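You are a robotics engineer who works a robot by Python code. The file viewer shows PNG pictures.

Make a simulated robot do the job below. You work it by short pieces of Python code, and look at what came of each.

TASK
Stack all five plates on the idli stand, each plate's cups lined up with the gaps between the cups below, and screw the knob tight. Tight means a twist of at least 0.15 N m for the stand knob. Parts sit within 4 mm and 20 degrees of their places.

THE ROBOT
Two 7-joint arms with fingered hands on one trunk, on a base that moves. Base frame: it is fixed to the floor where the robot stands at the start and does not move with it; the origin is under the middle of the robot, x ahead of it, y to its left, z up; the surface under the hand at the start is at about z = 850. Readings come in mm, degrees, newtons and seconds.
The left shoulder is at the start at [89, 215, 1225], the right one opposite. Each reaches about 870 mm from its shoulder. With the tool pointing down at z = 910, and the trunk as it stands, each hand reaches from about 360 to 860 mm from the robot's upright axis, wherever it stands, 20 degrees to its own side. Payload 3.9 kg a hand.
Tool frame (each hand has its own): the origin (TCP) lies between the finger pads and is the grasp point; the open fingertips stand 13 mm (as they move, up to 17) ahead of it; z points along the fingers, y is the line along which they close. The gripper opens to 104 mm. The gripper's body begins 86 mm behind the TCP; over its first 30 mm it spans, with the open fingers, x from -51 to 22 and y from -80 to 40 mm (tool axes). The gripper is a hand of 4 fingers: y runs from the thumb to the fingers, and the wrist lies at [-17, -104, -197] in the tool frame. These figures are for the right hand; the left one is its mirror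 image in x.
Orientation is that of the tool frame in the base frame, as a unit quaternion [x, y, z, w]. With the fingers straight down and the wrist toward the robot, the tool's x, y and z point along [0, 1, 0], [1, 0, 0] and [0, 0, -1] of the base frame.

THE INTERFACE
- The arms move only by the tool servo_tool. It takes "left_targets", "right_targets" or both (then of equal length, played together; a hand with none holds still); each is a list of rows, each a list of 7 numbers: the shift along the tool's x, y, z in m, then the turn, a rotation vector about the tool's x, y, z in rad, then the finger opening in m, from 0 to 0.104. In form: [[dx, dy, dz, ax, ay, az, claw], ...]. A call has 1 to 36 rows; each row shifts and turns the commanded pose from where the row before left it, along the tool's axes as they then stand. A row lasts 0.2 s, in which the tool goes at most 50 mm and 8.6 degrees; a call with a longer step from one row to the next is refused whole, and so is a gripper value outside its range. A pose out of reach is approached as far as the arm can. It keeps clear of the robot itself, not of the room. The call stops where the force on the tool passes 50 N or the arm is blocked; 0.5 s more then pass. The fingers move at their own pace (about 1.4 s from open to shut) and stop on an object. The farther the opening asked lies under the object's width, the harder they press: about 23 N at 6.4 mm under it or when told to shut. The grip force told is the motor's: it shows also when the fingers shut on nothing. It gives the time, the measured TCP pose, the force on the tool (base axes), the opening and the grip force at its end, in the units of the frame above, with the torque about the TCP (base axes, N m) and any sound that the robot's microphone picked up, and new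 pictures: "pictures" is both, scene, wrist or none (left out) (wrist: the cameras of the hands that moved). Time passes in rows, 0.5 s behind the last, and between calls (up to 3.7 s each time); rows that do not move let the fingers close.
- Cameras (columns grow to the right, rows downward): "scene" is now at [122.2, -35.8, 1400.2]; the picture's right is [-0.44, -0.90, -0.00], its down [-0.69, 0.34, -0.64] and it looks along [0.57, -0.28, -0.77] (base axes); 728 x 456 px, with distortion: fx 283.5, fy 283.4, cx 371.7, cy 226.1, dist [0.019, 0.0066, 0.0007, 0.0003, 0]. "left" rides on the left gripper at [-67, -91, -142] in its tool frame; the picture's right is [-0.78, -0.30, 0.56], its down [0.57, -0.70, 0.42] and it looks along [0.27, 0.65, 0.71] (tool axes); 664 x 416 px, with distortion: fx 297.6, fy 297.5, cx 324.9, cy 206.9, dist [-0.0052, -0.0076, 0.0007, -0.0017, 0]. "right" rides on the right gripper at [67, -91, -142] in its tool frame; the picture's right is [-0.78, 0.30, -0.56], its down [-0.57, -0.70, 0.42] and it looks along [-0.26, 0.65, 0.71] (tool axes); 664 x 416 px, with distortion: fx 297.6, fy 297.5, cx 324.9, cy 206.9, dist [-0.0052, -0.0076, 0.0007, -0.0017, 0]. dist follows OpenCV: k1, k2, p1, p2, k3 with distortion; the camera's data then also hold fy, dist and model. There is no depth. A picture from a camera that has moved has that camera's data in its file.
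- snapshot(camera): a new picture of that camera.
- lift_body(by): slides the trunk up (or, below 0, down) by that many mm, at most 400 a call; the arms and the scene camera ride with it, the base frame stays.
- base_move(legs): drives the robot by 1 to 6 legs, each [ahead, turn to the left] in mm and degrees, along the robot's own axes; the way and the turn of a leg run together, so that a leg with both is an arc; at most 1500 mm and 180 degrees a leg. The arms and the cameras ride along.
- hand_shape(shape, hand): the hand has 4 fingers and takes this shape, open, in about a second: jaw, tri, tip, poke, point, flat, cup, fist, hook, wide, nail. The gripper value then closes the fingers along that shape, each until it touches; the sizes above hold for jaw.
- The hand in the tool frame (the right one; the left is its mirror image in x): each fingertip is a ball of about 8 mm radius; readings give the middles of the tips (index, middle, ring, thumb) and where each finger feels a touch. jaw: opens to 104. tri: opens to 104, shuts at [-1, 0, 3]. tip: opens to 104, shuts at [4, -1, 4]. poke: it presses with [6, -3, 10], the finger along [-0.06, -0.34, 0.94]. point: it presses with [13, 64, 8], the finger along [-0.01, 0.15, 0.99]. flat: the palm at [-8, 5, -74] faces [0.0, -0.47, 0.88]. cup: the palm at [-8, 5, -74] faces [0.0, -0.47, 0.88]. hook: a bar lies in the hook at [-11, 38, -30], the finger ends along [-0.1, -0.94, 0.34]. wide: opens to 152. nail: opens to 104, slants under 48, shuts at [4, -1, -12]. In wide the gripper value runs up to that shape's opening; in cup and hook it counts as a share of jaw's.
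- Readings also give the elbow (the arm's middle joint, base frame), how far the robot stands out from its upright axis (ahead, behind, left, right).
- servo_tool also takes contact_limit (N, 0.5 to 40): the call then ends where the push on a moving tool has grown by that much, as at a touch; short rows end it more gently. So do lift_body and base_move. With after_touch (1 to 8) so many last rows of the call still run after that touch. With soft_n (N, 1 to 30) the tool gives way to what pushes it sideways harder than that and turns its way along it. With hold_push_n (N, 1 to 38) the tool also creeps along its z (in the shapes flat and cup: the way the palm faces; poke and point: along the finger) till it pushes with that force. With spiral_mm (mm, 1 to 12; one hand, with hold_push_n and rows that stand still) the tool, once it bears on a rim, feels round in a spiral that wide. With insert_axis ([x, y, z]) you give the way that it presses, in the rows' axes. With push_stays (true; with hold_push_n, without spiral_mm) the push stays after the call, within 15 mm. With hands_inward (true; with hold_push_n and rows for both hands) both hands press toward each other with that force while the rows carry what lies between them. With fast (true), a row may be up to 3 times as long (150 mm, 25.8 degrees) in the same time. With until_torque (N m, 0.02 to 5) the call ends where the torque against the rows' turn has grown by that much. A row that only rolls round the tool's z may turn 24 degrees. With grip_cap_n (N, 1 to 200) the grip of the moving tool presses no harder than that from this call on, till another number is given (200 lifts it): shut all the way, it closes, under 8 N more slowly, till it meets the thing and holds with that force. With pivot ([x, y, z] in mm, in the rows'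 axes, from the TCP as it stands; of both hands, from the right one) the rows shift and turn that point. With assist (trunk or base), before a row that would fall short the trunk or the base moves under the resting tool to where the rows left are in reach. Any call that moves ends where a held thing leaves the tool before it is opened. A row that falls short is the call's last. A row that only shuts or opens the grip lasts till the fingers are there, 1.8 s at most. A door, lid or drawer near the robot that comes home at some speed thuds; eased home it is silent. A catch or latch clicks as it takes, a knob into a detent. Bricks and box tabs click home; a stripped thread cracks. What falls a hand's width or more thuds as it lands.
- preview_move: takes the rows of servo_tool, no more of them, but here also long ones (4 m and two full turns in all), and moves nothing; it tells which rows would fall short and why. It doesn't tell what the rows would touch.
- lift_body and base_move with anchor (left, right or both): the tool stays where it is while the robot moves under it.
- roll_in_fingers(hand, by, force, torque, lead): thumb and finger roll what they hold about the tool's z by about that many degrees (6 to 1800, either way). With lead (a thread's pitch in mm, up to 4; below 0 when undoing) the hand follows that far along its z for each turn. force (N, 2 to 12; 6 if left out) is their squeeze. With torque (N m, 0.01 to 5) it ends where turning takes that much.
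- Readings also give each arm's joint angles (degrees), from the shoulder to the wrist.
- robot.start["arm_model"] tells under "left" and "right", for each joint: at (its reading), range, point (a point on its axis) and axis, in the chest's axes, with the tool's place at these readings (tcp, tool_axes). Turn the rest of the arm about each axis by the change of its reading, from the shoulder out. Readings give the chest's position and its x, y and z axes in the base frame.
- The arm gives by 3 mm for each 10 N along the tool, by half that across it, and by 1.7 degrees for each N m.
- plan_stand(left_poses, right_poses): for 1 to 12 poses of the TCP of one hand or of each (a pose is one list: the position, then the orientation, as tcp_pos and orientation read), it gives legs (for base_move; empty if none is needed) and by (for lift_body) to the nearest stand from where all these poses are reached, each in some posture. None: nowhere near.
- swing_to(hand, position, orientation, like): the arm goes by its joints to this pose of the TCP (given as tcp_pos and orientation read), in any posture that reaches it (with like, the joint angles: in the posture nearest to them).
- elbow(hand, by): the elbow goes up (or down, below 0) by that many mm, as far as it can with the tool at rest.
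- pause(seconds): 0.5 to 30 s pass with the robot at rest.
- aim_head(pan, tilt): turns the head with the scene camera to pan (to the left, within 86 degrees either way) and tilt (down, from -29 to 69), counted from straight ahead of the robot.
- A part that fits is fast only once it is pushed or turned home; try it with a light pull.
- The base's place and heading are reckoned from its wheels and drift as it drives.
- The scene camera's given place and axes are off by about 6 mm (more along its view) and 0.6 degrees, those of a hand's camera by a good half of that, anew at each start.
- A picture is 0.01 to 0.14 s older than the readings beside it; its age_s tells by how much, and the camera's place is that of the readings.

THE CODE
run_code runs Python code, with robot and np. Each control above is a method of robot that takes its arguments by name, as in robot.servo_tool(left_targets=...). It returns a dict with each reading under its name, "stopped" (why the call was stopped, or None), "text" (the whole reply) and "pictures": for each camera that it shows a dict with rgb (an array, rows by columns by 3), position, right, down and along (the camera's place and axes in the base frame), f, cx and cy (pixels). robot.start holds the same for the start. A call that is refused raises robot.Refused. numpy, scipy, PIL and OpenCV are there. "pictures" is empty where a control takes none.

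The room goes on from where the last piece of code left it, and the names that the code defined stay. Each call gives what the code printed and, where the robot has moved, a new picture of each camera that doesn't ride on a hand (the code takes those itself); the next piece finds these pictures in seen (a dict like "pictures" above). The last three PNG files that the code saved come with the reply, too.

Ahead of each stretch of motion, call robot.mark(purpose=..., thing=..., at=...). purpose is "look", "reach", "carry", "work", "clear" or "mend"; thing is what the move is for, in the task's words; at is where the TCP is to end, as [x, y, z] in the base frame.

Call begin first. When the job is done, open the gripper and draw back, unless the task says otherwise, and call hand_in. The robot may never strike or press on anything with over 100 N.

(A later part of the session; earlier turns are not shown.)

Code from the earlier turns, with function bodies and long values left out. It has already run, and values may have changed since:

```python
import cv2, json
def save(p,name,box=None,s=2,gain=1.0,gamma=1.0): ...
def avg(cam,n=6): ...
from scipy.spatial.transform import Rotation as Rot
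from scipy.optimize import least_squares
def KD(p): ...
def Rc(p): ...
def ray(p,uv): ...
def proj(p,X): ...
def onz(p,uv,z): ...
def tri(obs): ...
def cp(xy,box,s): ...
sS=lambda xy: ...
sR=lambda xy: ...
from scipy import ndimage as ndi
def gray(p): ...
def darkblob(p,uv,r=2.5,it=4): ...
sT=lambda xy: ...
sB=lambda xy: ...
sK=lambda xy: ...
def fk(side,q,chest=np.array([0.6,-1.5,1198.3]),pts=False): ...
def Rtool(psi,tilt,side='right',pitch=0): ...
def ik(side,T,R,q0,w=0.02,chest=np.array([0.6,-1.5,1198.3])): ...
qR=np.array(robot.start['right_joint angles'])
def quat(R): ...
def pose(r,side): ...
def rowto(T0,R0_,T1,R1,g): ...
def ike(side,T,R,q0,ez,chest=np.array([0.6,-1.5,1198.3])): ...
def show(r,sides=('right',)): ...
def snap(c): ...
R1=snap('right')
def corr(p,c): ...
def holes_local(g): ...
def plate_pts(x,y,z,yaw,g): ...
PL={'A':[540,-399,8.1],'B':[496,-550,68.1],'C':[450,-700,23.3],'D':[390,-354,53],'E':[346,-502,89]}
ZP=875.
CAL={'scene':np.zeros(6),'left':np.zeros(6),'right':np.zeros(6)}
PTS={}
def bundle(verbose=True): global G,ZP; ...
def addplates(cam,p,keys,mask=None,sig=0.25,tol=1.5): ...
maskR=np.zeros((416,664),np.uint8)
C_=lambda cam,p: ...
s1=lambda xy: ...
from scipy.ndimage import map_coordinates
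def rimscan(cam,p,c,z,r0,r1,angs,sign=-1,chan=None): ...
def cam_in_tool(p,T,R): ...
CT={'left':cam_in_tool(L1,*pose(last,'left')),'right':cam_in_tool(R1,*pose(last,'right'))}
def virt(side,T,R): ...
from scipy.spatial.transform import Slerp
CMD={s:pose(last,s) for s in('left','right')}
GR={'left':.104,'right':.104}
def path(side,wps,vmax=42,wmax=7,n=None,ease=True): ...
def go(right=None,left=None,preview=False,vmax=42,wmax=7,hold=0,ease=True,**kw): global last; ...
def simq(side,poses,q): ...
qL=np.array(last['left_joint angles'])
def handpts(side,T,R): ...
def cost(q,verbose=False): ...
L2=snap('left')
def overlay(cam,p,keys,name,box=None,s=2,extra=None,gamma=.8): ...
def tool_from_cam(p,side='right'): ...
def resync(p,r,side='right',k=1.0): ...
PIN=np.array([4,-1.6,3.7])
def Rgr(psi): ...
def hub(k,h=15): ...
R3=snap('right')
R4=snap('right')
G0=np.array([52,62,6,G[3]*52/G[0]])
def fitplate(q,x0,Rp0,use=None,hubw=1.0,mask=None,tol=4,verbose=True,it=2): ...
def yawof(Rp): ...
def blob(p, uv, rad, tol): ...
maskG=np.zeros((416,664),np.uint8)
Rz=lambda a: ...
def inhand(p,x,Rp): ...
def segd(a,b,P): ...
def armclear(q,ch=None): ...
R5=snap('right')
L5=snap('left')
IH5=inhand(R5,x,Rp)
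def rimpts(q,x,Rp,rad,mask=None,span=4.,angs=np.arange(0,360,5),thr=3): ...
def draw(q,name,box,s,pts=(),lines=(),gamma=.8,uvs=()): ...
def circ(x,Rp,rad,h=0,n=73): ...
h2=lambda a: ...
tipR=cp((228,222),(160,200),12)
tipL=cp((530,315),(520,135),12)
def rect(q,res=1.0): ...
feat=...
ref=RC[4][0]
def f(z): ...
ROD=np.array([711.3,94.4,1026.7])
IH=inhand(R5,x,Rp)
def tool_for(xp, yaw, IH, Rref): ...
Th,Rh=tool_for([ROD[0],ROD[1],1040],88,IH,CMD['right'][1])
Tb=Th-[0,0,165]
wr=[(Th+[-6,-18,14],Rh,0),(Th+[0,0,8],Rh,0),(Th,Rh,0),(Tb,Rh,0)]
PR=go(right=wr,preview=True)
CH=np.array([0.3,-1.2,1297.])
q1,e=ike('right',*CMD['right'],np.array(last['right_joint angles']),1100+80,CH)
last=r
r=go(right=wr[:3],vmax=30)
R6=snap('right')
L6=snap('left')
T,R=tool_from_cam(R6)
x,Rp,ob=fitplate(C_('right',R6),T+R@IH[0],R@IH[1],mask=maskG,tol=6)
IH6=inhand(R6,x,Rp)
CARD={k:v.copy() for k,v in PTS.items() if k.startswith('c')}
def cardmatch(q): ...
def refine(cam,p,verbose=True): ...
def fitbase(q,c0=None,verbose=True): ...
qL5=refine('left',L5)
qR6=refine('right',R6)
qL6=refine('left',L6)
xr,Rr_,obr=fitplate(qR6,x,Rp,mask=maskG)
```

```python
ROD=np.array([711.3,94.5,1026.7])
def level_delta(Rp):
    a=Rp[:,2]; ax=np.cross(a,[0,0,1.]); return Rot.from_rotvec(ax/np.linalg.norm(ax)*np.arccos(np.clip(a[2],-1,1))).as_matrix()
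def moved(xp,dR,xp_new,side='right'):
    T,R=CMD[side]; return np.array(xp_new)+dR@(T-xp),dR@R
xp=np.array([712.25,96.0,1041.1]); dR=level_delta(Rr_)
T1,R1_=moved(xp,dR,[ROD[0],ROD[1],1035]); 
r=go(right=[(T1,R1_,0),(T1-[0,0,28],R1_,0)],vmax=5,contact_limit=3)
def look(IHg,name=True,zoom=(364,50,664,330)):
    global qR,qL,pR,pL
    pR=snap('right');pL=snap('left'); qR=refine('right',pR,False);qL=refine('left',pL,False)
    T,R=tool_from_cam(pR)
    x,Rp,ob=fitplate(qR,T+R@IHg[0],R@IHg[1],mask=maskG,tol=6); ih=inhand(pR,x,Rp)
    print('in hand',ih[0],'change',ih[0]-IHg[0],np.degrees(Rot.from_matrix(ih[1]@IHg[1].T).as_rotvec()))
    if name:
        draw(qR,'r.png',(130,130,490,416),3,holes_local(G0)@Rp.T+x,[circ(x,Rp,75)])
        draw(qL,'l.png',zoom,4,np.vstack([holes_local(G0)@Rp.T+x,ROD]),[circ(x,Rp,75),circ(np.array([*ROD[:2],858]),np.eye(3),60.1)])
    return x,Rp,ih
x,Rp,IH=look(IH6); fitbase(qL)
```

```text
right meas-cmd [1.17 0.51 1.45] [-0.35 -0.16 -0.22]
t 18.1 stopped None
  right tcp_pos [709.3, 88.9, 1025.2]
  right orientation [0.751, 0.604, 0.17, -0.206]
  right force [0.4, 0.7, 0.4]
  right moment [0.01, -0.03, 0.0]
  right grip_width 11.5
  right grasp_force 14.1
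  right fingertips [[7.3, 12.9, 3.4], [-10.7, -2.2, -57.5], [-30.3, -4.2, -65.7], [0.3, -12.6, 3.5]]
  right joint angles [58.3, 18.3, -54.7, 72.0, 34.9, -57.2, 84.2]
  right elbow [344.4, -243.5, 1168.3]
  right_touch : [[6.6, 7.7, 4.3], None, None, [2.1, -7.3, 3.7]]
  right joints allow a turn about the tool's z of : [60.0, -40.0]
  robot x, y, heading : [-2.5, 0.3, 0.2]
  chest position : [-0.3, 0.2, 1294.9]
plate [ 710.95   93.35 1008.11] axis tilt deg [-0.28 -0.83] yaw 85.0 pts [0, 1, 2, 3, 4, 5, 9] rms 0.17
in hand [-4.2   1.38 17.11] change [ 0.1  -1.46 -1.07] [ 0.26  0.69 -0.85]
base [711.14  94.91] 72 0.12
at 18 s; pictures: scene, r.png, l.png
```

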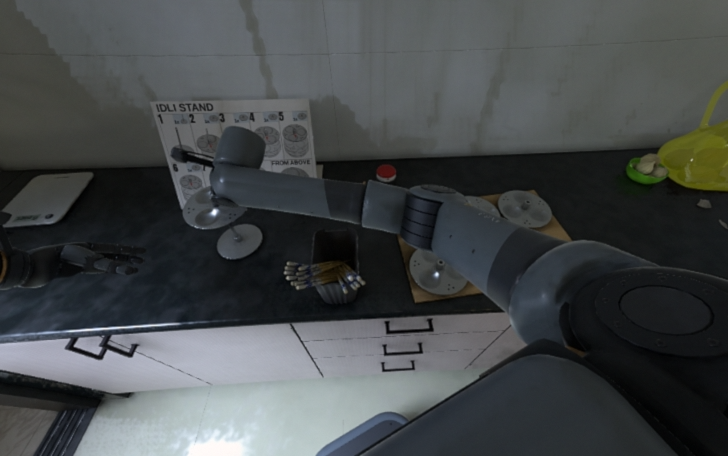

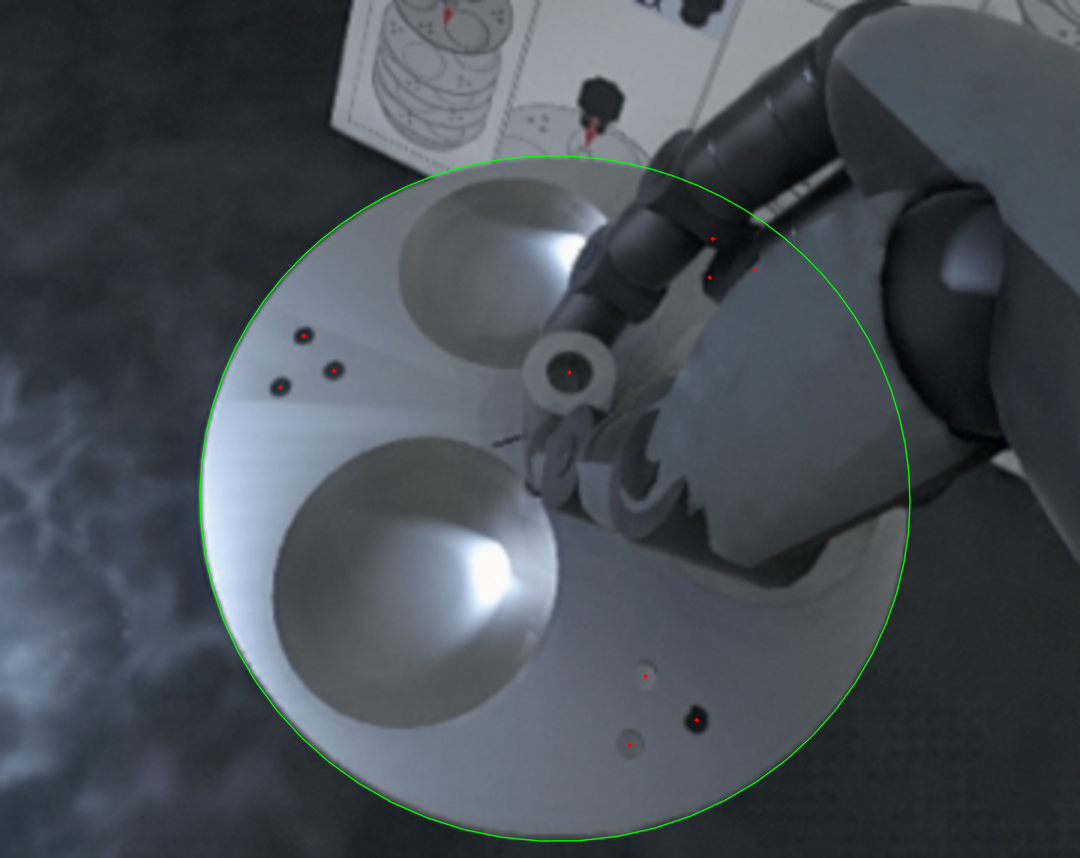

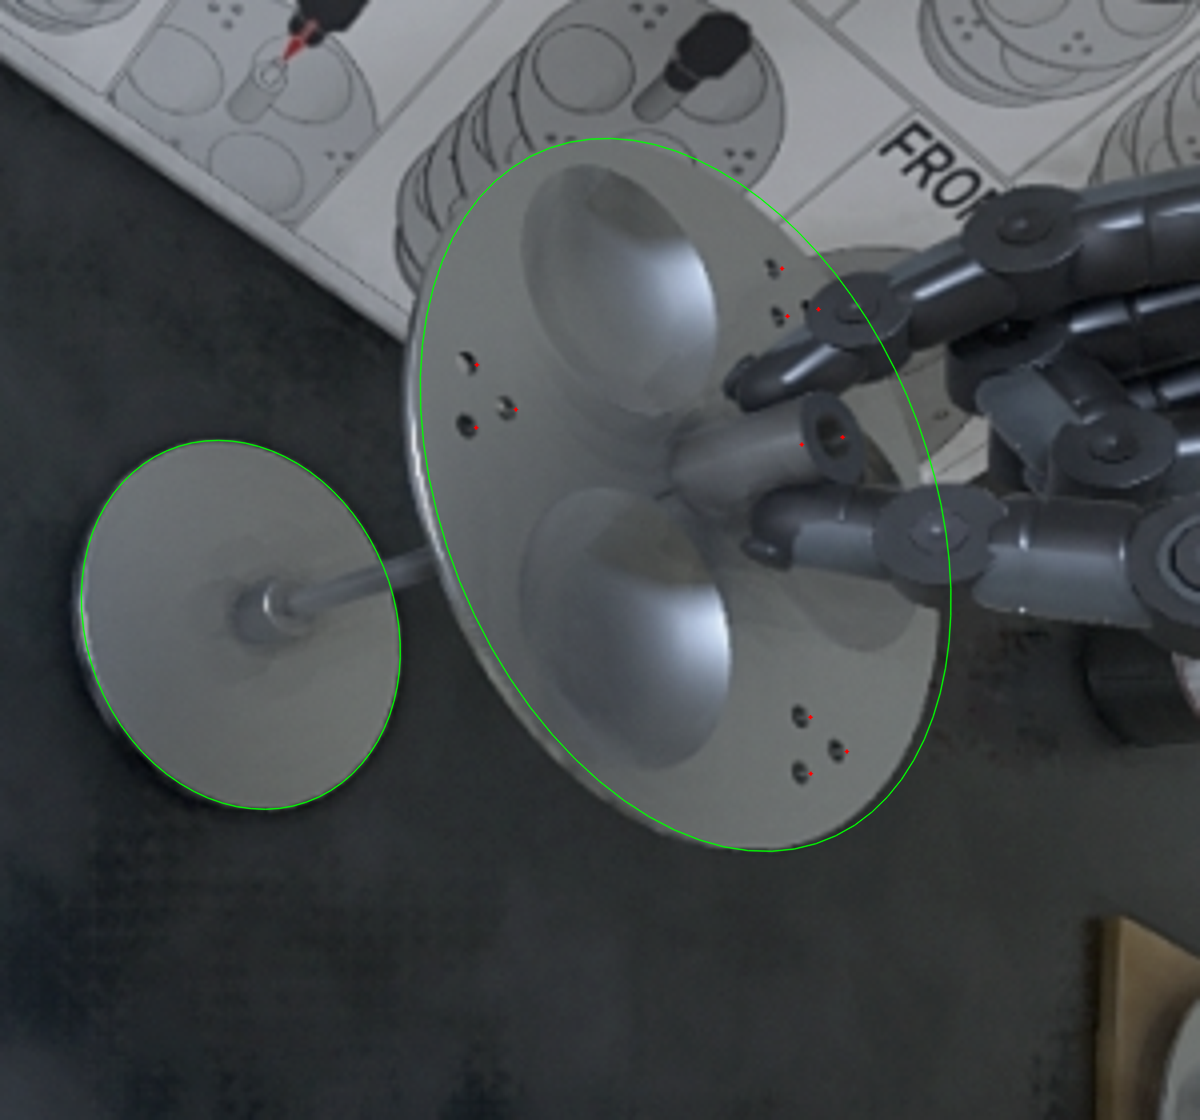

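```python
xl,Rl_,obl=fitplate(qL,x,Rp,tol=4)
T,R=CMD['right']
r=go(right=[(T-[0,0,138],R,0)],vmax=20,contact_limit=3.5,ease=False)
x,Rp,IH=look(IH); fitbase(qL); xl,Rl_,obl=fitplate(qL,x,Rp,tol=4)
```

```text
plate [ 711.11   94.89 1007.25] axis tilt deg [-0.32 -1.07] yaw 84.9 pts [0, 1, 2, 3, 4, 5, 6, 7, 8, 9] rms 0.52
right meas-cmd [ 1.37 -1.29 16.15] [-0.42 -0.07 -0.2 ]
t 23.9 stopped stopped in row 7 (right hand): the force on the tool changed by as much as was asked; the commanded pose now lies on the row's line, as far along as the tool got
  right tcp_pos [709.5, 87.1, 901.9]
  right orientation [0.751, 0.604, 0.169, -0.206]
  right force [0.6, 2.6, -2.1]
  right moment [0.0, 0.05, -0.02]
  right grip_width 10.8
  right grasp_force 14.1
  right fingertips [[7.3, 12.9, 3.4], [-10.7, -2.2, -57.5], [-30.3, -4.2, -65.7], [-1.2, -12.6, 2.6]]
  right joint angles [53.7, 10.8, -61.4, 54.4, 30.4, -40.8, 84.8]
  right elbow [323.7, -210.9, 1137.3]
  right_touch : [[7.5, 7.6, 3.9], None, None, [1.3, -7.9, 2.8]]
  right joints allow a turn about the tool's z of : [40.0, -30.0]
  robot x, y, heading : [-2.5, 0.3, 0.2]
  chest position : [-0.0, 0.4, 1295.1]
  stopped in row 7 (right hand) : the force on the tool changed by as much as was asked; the commanded pose now lies on the row's line, as far along as the tool got
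plate [711.57  93.   883.97] axis tilt deg [-4.3   0.46] yaw 87.5 pts [0, 1, 2, 3, 4, 5, 9] rms 0.22
in hand [-3.42  3.27 17.69] change [0.77 1.89 0.59] [-2.52 -0.76 -4.18]
base [711.91  95.29] 51 0.94
plate [711.83  93.6  882.7 ] axis tilt deg [-1.37 -0.01] yaw 87.3 pts [0, 1, 2, 3, 4, 5, 6, 7, 8] rms 0.26
at 24 s; pictures: scene, r.png, l.png
```

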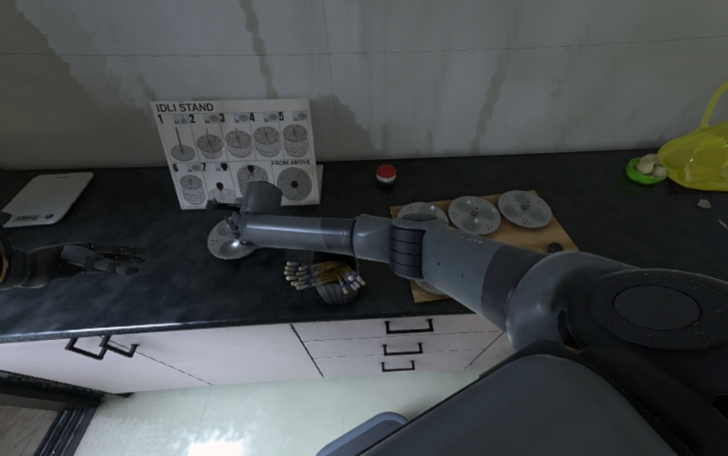

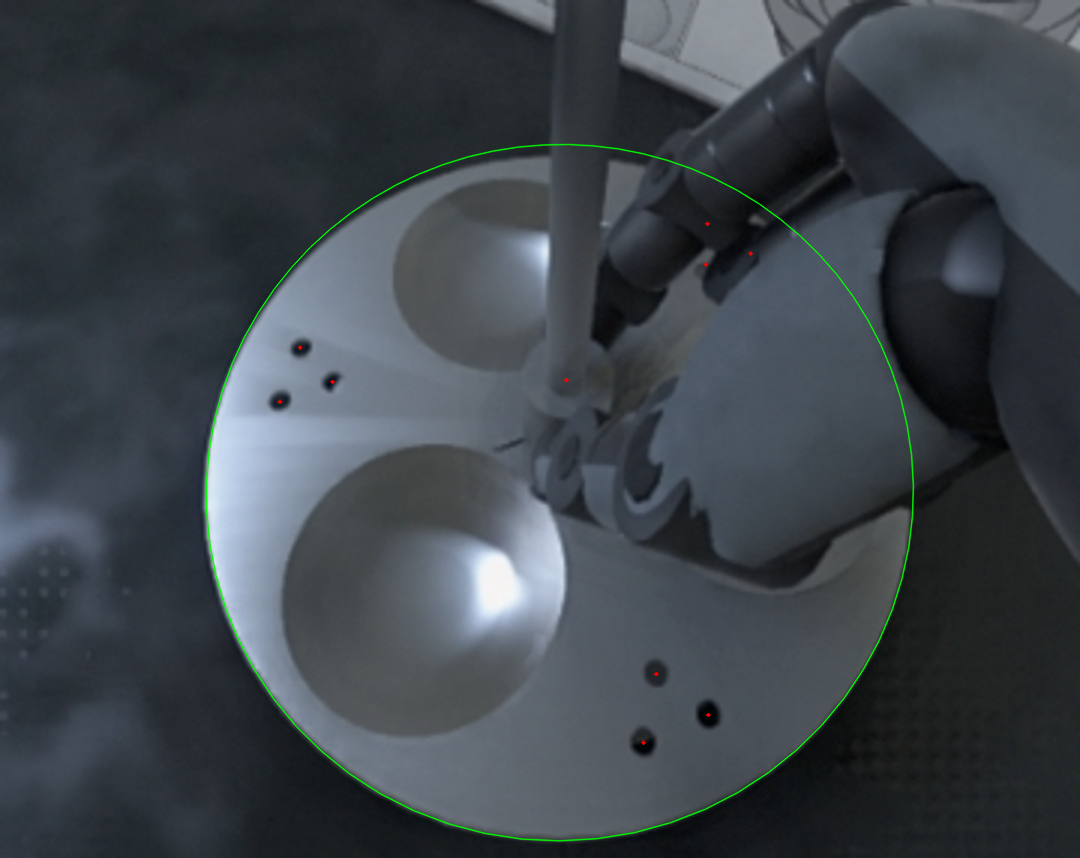

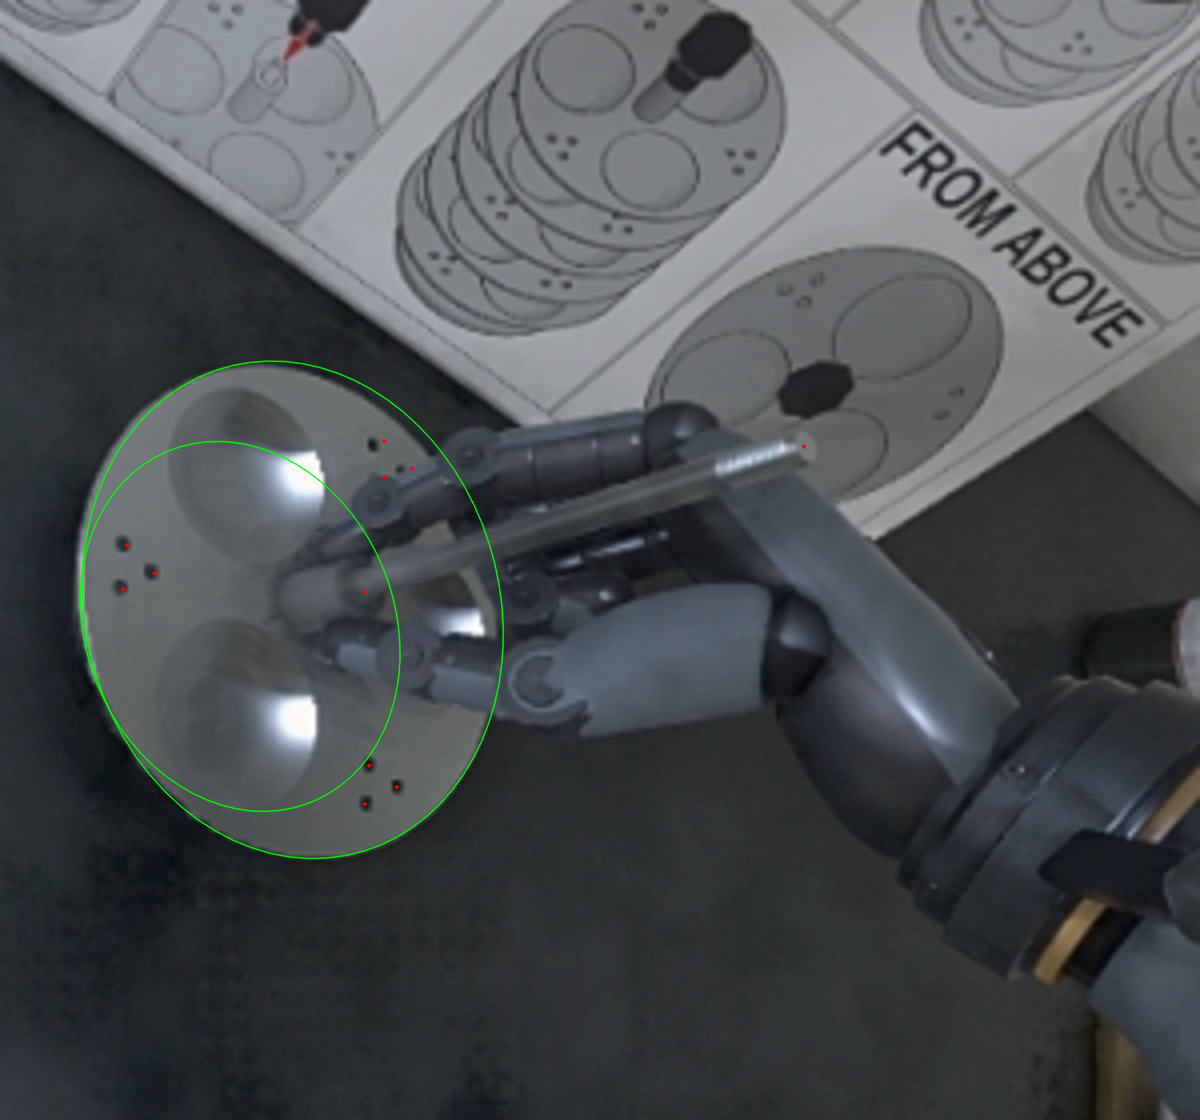

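```python
def zon(q,uv,xy=None):
    xy=ROD[:2] if xy is None else xy
    o,d=ray(q,uv); t=((xy-o[:2])@d[:2])/(d[:2]@d[:2]); return o+t*d
print('collar top',zon(refine('left',L2,False),cp((390,427),(370,130),6)),zon(C_('right',R1),cp((118,182),(0,0),8)))
print('thread start',zon(qL5,cp((1010-720,398),(520,135),12)))
T,R=CMD['right']
r=go(right=[(T+[0,1.5,-2],R,0),(T+[0,1.5,-14],R,0)],vmax=3,contact_limit=4,ease=False)
pL=snap('left');qL=refine('left',pL,False); xl,Rl_,obl=fitplate(qL,xl-[0,0,T[2]-r['right_tcp_pos'][2]],Rl_,tol=4,use=range(9))
```

```text
collar top [711.45  94.56 878.09] [710.47  95.19 879.48]
thread start [ 710.76   94.28 1011.18]
right meas-cmd [ 1.6  0.1 11.1] [ 0.07 -0.09 -0.02]
t 25.2 stopped stopped in row 4 (right hand): the force on the tool changed by as much as was asked; the commanded pose now lies on the row's line, as far along as the tool got
  right tcp_pos [711.1, 88.7, 899.0]
  right orientation [0.751, 0.604, 0.17, -0.206]
  right force [0.3, 0.0, 1.0]
  right moment [0.01, 0.06, -0.01]
  right grip_width 10.9
  right grasp_force 14.6
  right fingertips [[7.3, 12.9, 3.4], [-10.7, -2.2, -57.5], [-30.3, -4.2, -65.7], [0.3, -14.7, 2.6]]
  right joint angles [53.8, 10.2, -61.4, 53.2, 30.4, -40.2, 84.5]
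  right elbow [325.7, -207.4, 1139.6]
  right_touch : [[6.9, 7.9, 3.2], None, None, [1.8, -8.5, 3.4]]
  right joints allow a turn about the tool's z of : [40.0, -30.0]
  robot x, y, heading : [-2.5, 0.3, 0.2]
  chest position : [-0.7, -0.2, 1295.2]
  stopped in row 4 (right hand) : the force on the tool changed by as much as was asked; the commanded pose now lies on the row's line, as far along as the tool got
plate [711.45  94.22 881.59] axis tilt deg [ 0.91 -1.2 ] yaw 85.2 pts [0, 1, 2, 3, 4, 5, 6, 7, 8] rms 0.78
at 25 s; pictures: scene
```

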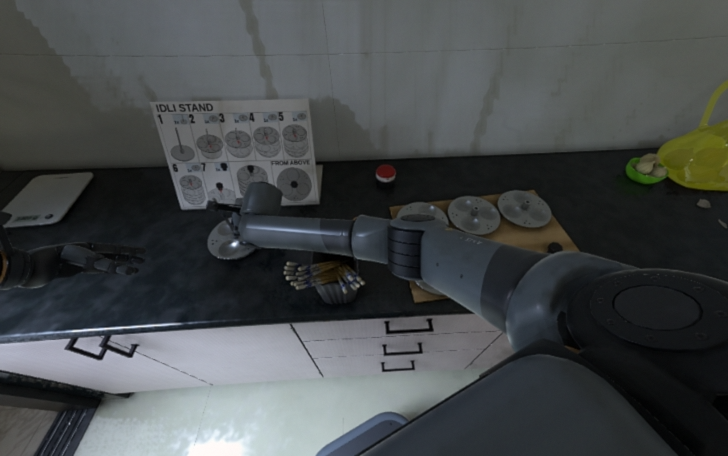

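```python
YAW=[yawof(Rl_)]
def plan_reach(k,psi,dz=30):
    T,R=CMD['right']; Rg=Rgr(psi); Tg=hub(k,15.5)-Rg@PIN
    S=Slerp([0,1],Rot.from_matrix(np.array([R,Rg])))
    w=[(T+[-6,-32,36],R,.04),(np.array([660,-70,max(1050,T[2]+75)]),S(.12).as_matrix(),.04)]
    mid=.35*w[1][0]+.65*Tg; mid[2]=1045; mid[0]+=10
    w+=[(mid,S(.68).as_matrix(),.04),(Tg+[0,0,dz+30],S(.97).as_matrix(),.04),(Tg+[0,0,dz],Rg,.04)]
    return w,Tg,Rg
def check(w,step=2,**kw):
    PR=go(right=w,preview=True,**kw)
    L=list(zip(PR['right'][1],simq('right',PR['right'][1],np.array(last['right_joint angles']))))
    for (T,R),(q,e,el) in L[::step]+[L[-1]]: print(T.round(0),q.round(0),round(e,1),el.round(0),round(armclear(q)))
GR['right']=.04
w,Tg,Rg=plan_reach('D',21); check(w,vmax=46)
```

```text
19 every row is in reach
right fingertips at the last pose, as now bent (base frame): [[399.0, -342.0, 914.0], [405.0, -391.0, 959.0], [410.0, -411.0, 955.0], [376.0, -358.0, 913.0]]
[710.  80. 910.] [ 53.  13. -61.  57.  31. -42.  84.] 0.0 [ 325. -221. 1138.] 102
[699.  34. 961.] [ 51.  24. -57.  75.  34. -50.  83.] 0.0 [ 321. -283. 1144.] 140
[ 681.  -23. 1026.] [ 49.  37. -51.  92.  41. -57.  79.] 0.0 [ 308. -346. 1163.] 196
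[ 654.  -81. 1050.] [ 44.  48. -46. 102.  49. -58.  73.] 0.0 [ 279. -398. 1176.] 234
[ 608. -142. 1049.] [ 35.  61. -40. 112.  59. -53.  63.] 0.0 [ 227. -451. 1194.] 263
[ 549. -203. 1048.] [ 22.  76. -31. 121.  74. -46.  50.] 0.0 [ 162. -495. 1235.] 288
[ 494. -258. 1045.] [  3.  90. -16. 125.  95. -38.  30.] 0.0 [ 105. -513. 1292.] 320
[ 434. -317. 1015.] [-26.  84.  11. 123. 105. -43.   8.] 0.0 [  40. -512. 1275.] 354
[ 393. -355.  957.] [-31.  77.  11. 118. 108. -48. -10.] 0.0 [  11. -504. 1244.] 374
[ 392. -356.  917.] [-25.  73.   2. 113. 106. -48. -15.] 0.0 [  20. -500. 1220.] 369
[ 392. -356.  917.] [-25.  73.   2. 113. 106. -48. -15.] 0.0 [  20. -500. 1220.] 369
at 25 s; pictures: scene
```

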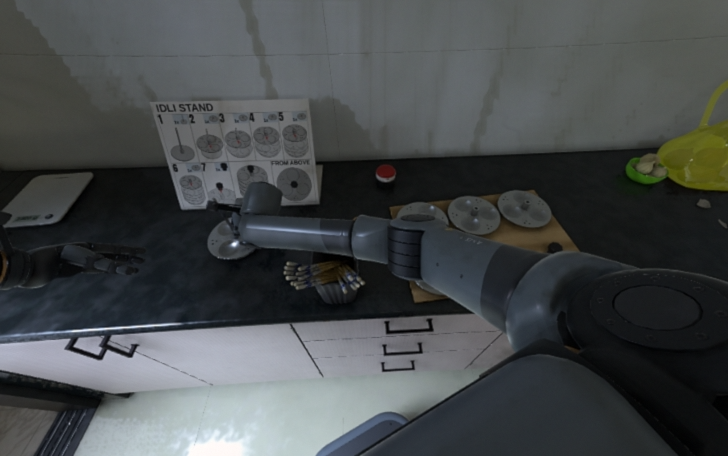

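```python
def release(g=.04):
    global last
    r=robot.servo_tool(right_targets=[[0,0,0,0,0,0,g]],pictures='none'); GR['right']=g; last=r; print('released',r['stopped'],r['right_grip_width'],r['right_force']); return r
robot.mark(purpose='clear',thing='first plate',at=[float(a) for a in w[0][0].round()])
release()
robot.mark(purpose='reach',thing='second plate',at=[float(a) for a in Tg.round()])
r=go(right=w,vmax=46)
def pregrasp_look(k):
    pR=snap('right'); resync(pR,last)
    x,Rp,ob=fitplate(C_('right',pR),hub(k,0),Rz(PL[k][2]),mask=maskG|maskR,tol=5); print('vs map',x-hub(k,0))
    draw(C_('right',pR),'r.png',(0,0,664,416),2,holes_local(G0)@Rp.T+x,[circ(x,Rp,75)])
    return x,Rp
x,Rp=pregrasp_look('D')
pL=snap('left');qL=refine('left',pL); xl,Rl_,obl=fitplate(qL,xl,Rl_,tol=4,use=range(9))
draw(qL,'l.png',(364,110,664,290),4.5,np.vstack([holes_local(G0)@Rl_.T+xl,ROD]),[circ(xl,Rl_,75)])
```

```text
released None 38.9 [-0.3, -0.4, -0.4]
right meas-cmd [-1.97  2.13 -2.46] [ 0.64  0.14 -0.29]
t 31.0 stopped None
  right tcp_pos [390.2, -354.0, 914.7]
  right orientation [0.555, 0.788, 0.123, -0.236]
  right force [0.3, -0.4, 0.6]
  right moment [0.03, -0.02, -0.02]
  right grip_width 39.3
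  right grasp_force 0.0
  right fingertips [[8.9, 26.9, 4.0], [-10.8, -2.8, -46.0], [-30.1, -7.6, -54.0], [-0.1, -28.8, 3.6]]
  right joint angles [-16.3, 93.2, -16.1, 111.0, 132.3, -33.5, -28.1]
  right elbow [68.4, -510.0, 1301.3]
  right joints allow a turn about the tool's z of : [10.0, -170.0]
  robot x, y, heading : [-2.5, 0.3, 0.2]
  chest position : [-0.9, -0.1, 1297.4]
resync [-1.88  1.79 -2.96] [ 0.59  0.14 -0.36]  cam-read [ 0.18 -0.67 -1.  ]
plate [ 389.05 -351.42  870.26] axis tilt deg [0.01 0.36] yaw 53.0 pts [0, 1, 2, 3, 4, 5] rms 0.02
vs map [ 0.35  0.35 -0.31]
left card pts 3 corr [-0.6  -0.28 -0.05  0.04 -0.09 -0.04] rms px 0.12
plate [711.41  93.79 882.03] axis tilt deg [-0.04  0.04] yaw 85.0 pts [0, 1, 2, 3, 4, 5, 6, 7, 8] rms 0.06
at 31 s; pictures: scene, r.png, l.png
```

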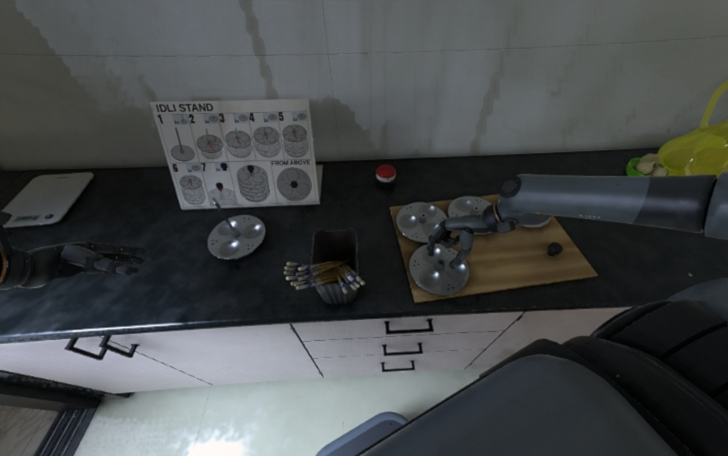

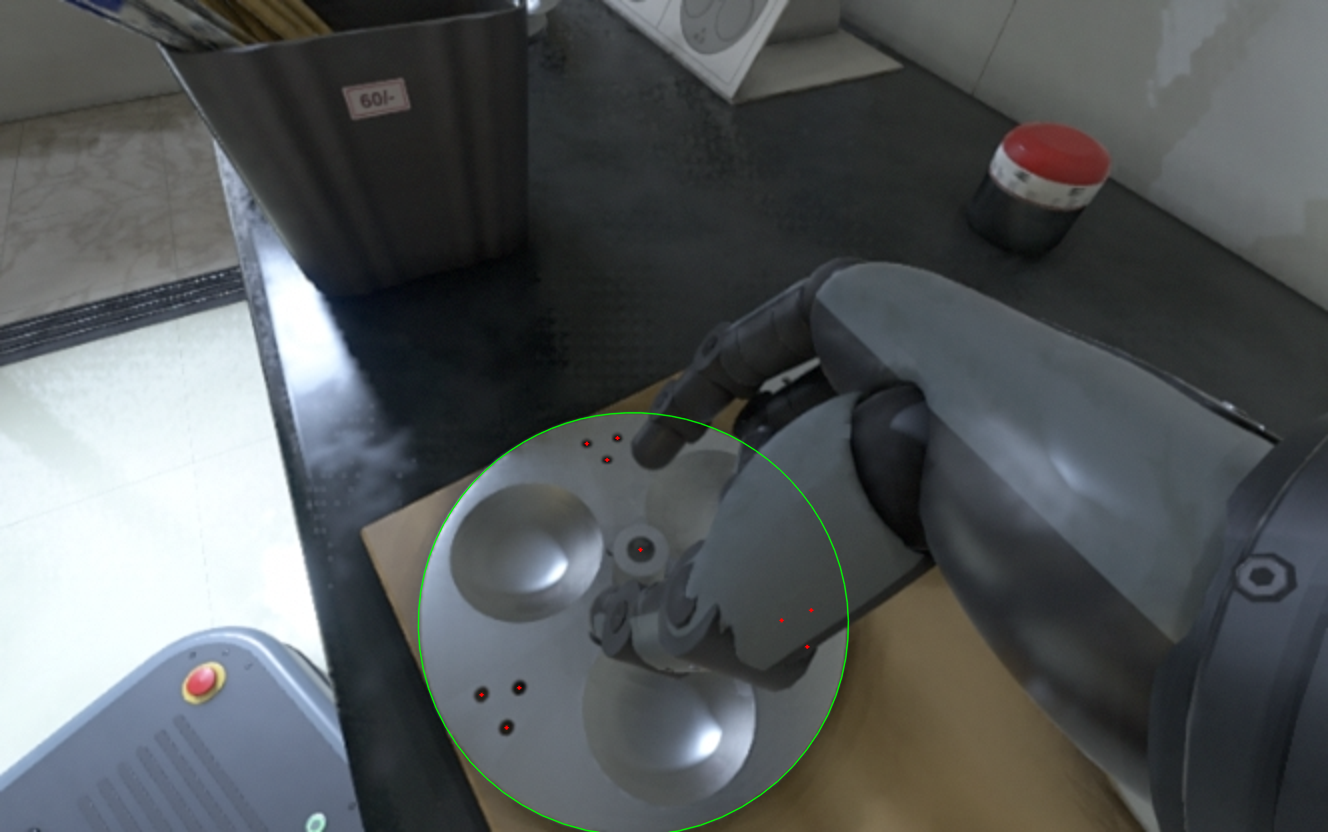

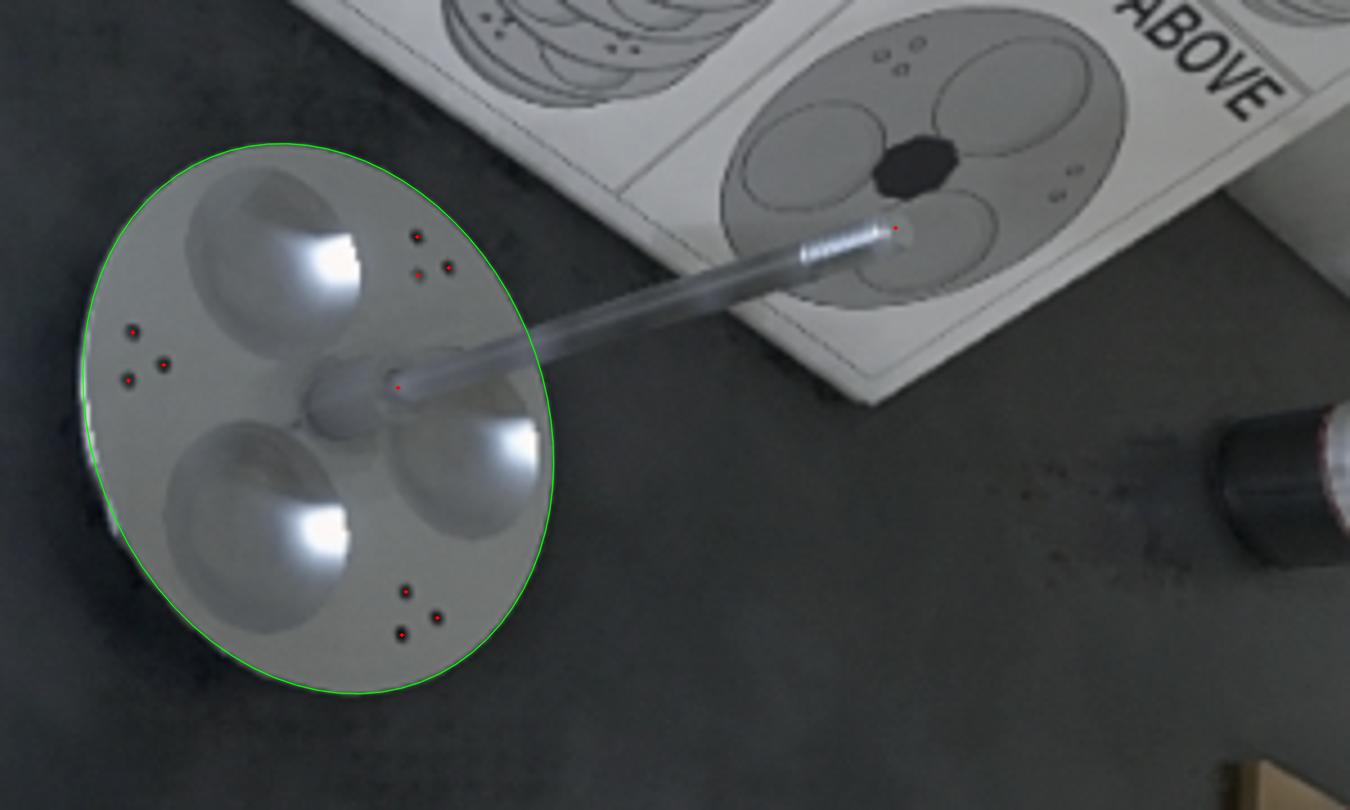

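```python
YAW=[85.0]; PIN=np.array([3.7,-.4,3.2])
# better left-camera pose: match card patches against the reference picture L5
def planehit(q,uv):
    o,d=ray(q,uv); n=np.cross(EX,EY); return o+d*((OC-o)@n)/(d@n)
CP=np.array(list(CARD.values())); OC=CP.mean(0); _,_,vt=np.linalg.svd(CP-OC); EX,EY=vt[0],vt[1]
LP=[(345,38),(372,25),(385,45),(410,70),(445,50),(436,100),(478,14),(500,14),(490,105),(520,60),(540,62),(555,15),(600,92),(630,122),(610,55),(645,25),(650,95),(556,193),(566,146),(602,145),(500,150)]
def refineL(p,verbose=False):
    q=C_('left',p); g0=gray(L5);g=gray(p); X=[];U=[];h=9
    for (u,v) in LP:
        tp=g0[v-h:v+h+1,u-h:u+h+1]; w=g[v-h-4:v+h+5,u-h-4:u+h+5]
        if w.shape!=(2*h+9,2*h+9): continue
        m=cv2.matchTemplate(w,tp,cv2.TM_CCOEFF_NORMED); j,i=np.unravel_index(m.argmax(),m.shape)
        if m.max()<.9 or not(0<i<8 and 0<j<8): continue
        d0=np.array([[1,0,i],[0,1,j]],np.float32)
        try: cc,d0=cv2.findTransformECC(tp,w,d0,cv2.MOTION_TRANSLATION,(3,30,1e-4),None,3)
        except cv2.error: continue
        X.append(planehit(qL5,(u,v)));U.append([u+d0[0,2]-4,v+d0[1,2]-4])
    if len(X)<3: print('few left pts',len(X)); return q
    X=np.array(X);U=np.array(U); q=dict(q)
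    for k in('position','right','down','along'): q[k]=qL5[k]
    s=least_squares(lambda e:np.r_[((proj(corr(q,e),X)-U)/.12).ravel(),e/np.array([.6,.6,.6,.06,.06,.06])],np.zeros(6),loss='soft_l1')
    if verbose: print('left pts',len(X),s.x,(s.fun[:-6].std()*.12).round(2))
    return corr(q,s.x)
qL=refineL(pL,True); xl,Rl_,obl=fitplate(qL,xl,Rl_,tol=4,use=range(9))
draw(qL,'l.png',(520,135,580,195),12,[ROD],[circ(ROD,np.eye(3),2.8),circ(ROD,np.eye(3),4,-15.5)],gamma=1)
def grasp(k,x,Rg,h=15.5):
    global last
    Tg=np.array([x[0],x[1],ZP+h])-Rg@PIN
    rows,ps=path('right',[(Tg,Rg,.036)],vmax=14)
    r=robot.servo_tool(right_targets=rows+[[0,0,0,0,0,0,.036],[0,0,0,0,0,0,0.]],grip_cap_n=14,pictures='none')
    last=r;GR['right']=0.;CMD['right']=ps[-1]; print('meas-cmd',pose(r,'right')[0]-Tg); show(r)
    pR=snap('right'); x,Rp,ob=fitplate(C_('right',pR),[x[0],x[1],ZP],Rz(PL[k][2]+2),mask=maskG,tol=7); ih=inhand(pR,x,Rp); print('in hand',ih[0])
    draw(C_('right',pR),'r.png',(130,130,490,416),3,holes_local(G0)@Rp.T+x,[circ(x,Rp,75)])
    return ih
IH=grasp('D',(x+hub('D',0))/2,Rg)
def plan_carry(yaw,IH,z=1043):
    T,R=CMD['right']; Th,Rh=tool_for([ROD[0],ROD[1],z],yaw,IH,Rgr(-10))
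    print('heading',np.degrees(np.arctan2(Rh[1,1],Rh[0,1])).round(1))
    S=Slerp([0,1],Rot.from_matrix(np.array([R,Rh]))); M=lambda t:S(t).as_matrix()
    A=np.array([610,-140,1085.]); mid=.6*T+.4*A; mid[2]=1035; mid[0]+=8
    return [(T+[1,0,35],R,0),(mid,M(.35),0),(A,M(.8),0),(Th+[-10,-28,20],Rh,0),(Th+[0,0,4],Rh,0)]
w=plan_carry(YAW[0]-60,IH); check(w)
```

```text
left pts 21 [ 0.3   0.06 -0.3  -0.01 -0.03  0.01] 0.1
plate [711.29  94.95 882.53] axis tilt deg [-0.03  0.04] yaw 84.9 pts [0, 1, 2, 3, 4, 5, 6, 7, 8] rms 0.06
meas-cmd [ 0.67 -1.89  1.44]
t 34.2 stopped stopped in row 6 (right hand): the held thing left the tool; the commanded pose is now the measured one
  right tcp_pos [391.7, -357.8, 888.4]
  right orientation [0.554, 0.791, 0.118, -0.231]
  right force [-0.2, 0.0, -0.4]
  right moment [0.03, -0.01, -0.01]
  right grip_width 1.8
  right grasp_force 0.1
  right fingertips [[7.0, 7.4, 3.1], [-10.8, -2.8, -46.0], [-30.5, -6.7, -55.0], [-0.3, -7.9, 1.5]]
  right joint angles [-12.7, 88.3, -20.6, 108.4, 126.7, -34.0, -27.7]
  right elbow [71.7, -512.5, 1275.7]
  left_mean force : [0.17, -0.13, -0.1]
  right_mean force : [0.1, 0.02, 0.21]
  right joints allow a turn about the tool's z of : [10.0, -160.0]
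  robot x, y, heading : [-2.5, 0.3, 0.2]
  chest position : [-0.7, 0.2, 1297.3]
  stopped in row 6 (right hand) : the held thing left the tool; the commanded pose is now the measured one
plate [ 388.05 -354.52  880.99] axis tilt deg [-7.66  5.11] yaw 58.3 pts [2, 3, 5, 9] rms 0.48
in hand [-0.61 -1.89  8.79]
heading -11.3
18 every row is in reach
right fingertips at the last pose, as now bent (base frame): [[721.0, 96.0, 1054.0], [707.0, 53.0, 1084.0], [698.0, 34.0, 1081.0], [705.0, 92.0, 1054.0]]
[ 391. -356.  902.] [-14.  91. -18. 110. 129. -34. -27.] 0.0 [  70. -514. 1289.] 367
[ 406. -345.  961.] [-20. 103. -10. 115. 140. -30. -24.] 0.0 [  81. -510. 1349.] 365
[ 458. -297. 1015.] [ -4. 102. -16. 122. 121. -28.   7.] 0.0 [  94. -509. 1347.] 338
[ 511. -246. 1050.] [ 13.  91. -26. 124.  94. -35.  38.] 0.0 [ 122. -511. 1299.] 316
[ 568. -191. 1076.] [ 28.  77. -34. 120.  76. -45.  59.] 0.0 [ 177. -493. 1248.] 303
[ 616. -130. 1085.] [ 39.  63. -41. 113.  62. -52.  73.] 0.0 [ 236. -454. 1213.] 281
[ 654.  -59. 1083.] [ 48.  50. -47. 104.  54. -56.  80.] 0.0 [ 288. -400. 1194.] 249
[ 686.   17. 1076.] [ 55.  37. -52.  91.  47. -57.  86.] 0.0 [ 328. -335. 1188.] 216
[ 709.   78. 1062.] [ 61.  25. -56.  78.  44. -55.  89.] 0.0 [ 349. -274. 1190.] 191
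[ 713.   89. 1054.] [ 61.  23. -57.  75.  43. -53.  89.] 0.0 [ 351. -262. 1189.] 184
at 34 s; pictures: scene, l.png, r.png
```

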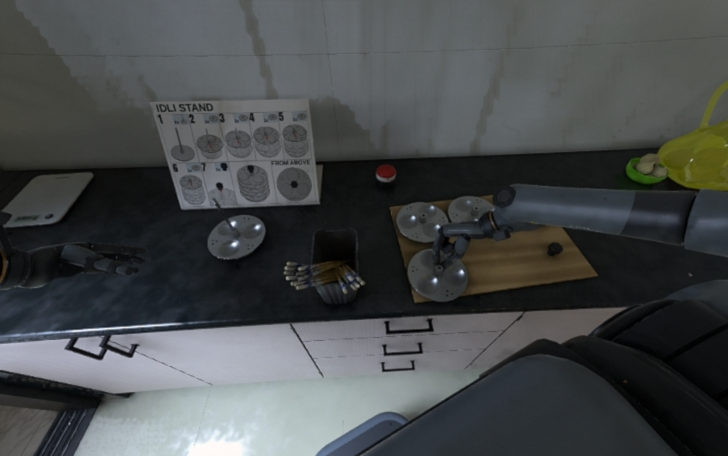

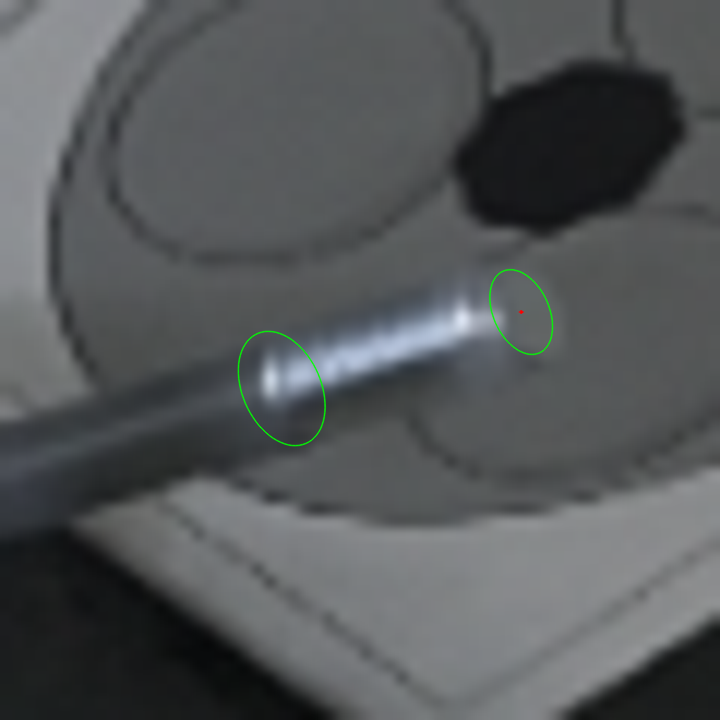

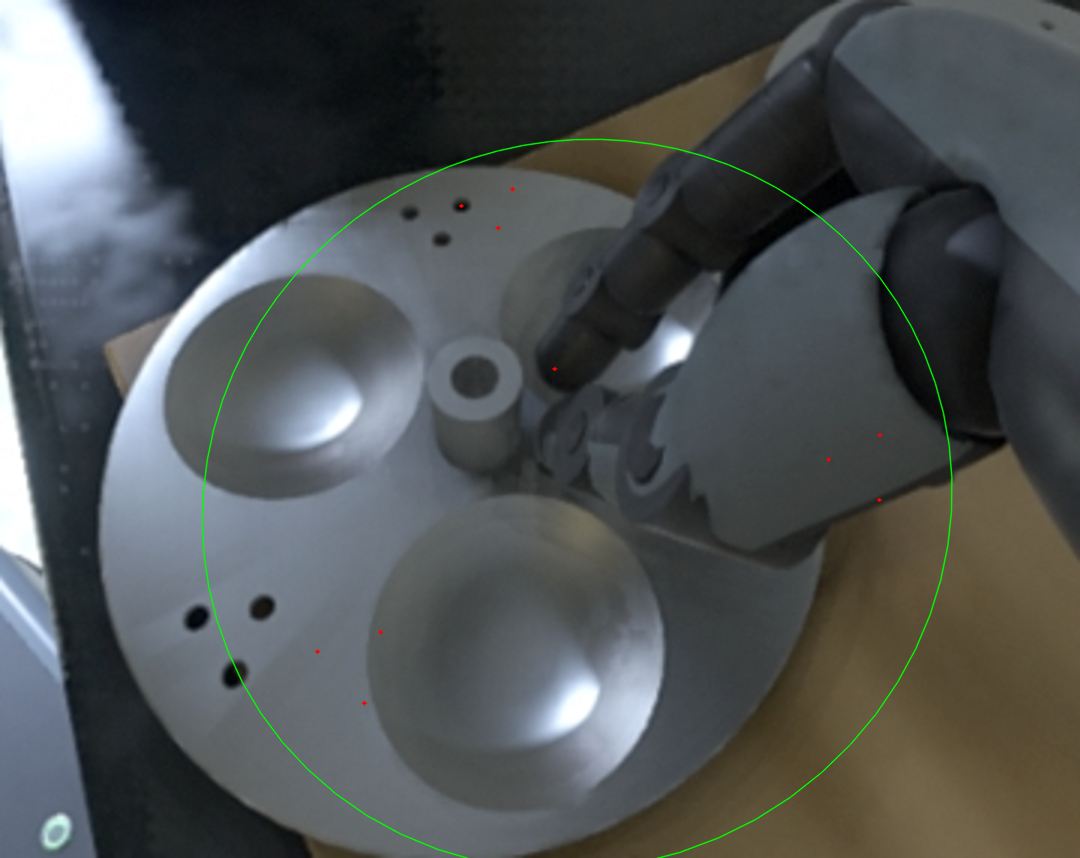

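```python
pR=snap('right'); q=C_('right',pR)
x0=onz(q,cp((475,377),(130,130),3),ZP+G0[3]); x0[2]=ZP; print(x0)
x,Rp,ob=fitplate(q,x0,Rz(53),mask=maskG,tol=7)
draw(q,'r.png',(130,130,490,416),3,holes_local(G0)@Rp.T+x,[circ(x,Rp,75)])
def axis_in_tool(ih,z=3.2):
    a=ih[1][:,2]; t=(z-ih[0][2])/a[2]; return ih[0]+t*a,t
def relcam(q,x,Rp):
    # plate in the tool frame, from the picture alone
    p=dict(q); Rq=Rc(q)@Rot.from_rotvec(np.radians(CAL['right'][3:])).as_matrix().T
    pos=np.array(q['position'])-Rq@CAL['right'][:3]; R=Rq@CT['right'][1].T; T=pos-R@CT['right'][0]
    return R.T@(x-T),R.T@Rp
for n,p in (('R3 open',R3),('R4 shut',R4)):
    q_=C_('right',p); x_,Rp_,_=fitplate(q_,hub('E',0),Rz(92),mask=maskG,verbose=False); print(n,axis_in_tool(relcam(q_,x_,Rp_)))
print('R5',axis_in_tool(IH5),'R6',axis_in_tool(relcam(qR6,xr,Rr_)))
T,R=tool_from_cam(pR); T2,R2_=pose(last,'right'); print('D before closing (from map)',[axis_in_tool((Ra.T@(hub('D',0)+[.2,.2,0]-Ta),Ra.T)) for Ta,Ra in((T,R),(T2,R2_))])
print('D now',axis_in_tool(relcam(q,x,Rp)))
```

```text
[ 377.76 -338.76  870.57]
plate [ 377.37 -339.19  871.36] axis tilt deg [-0.07  0.24] yaw 53.0 pts [0, 1, 2, 3, 4, 5, 9] rms 0.03
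R3 open (array([4.37, 0.81, 3.2 ]), np.float64(16.903743674063957))
R4 shut (array([4.08, 1.13, 3.2 ]), np.float64(17.39676872663594))
R5 (array([ 3.53, -0.84,  3.2 ]), np.float64(16.305639479915946)) R6 (array([4.52, 1.06, 3.2 ]), np.float64(17.47107992262836))
D before closing (from map) [(array([ 5.41, -0.57,  3.2 ]), np.float64(18.145215683324384)), (array([ 6.03, -0.39,  3.2 ]), np.float64(18.078340962274996))]
D now (array([23.62, -7.49,  3.2 ]), np.float64(26.855290076937035))
at 34 s; pictures: r.png
```

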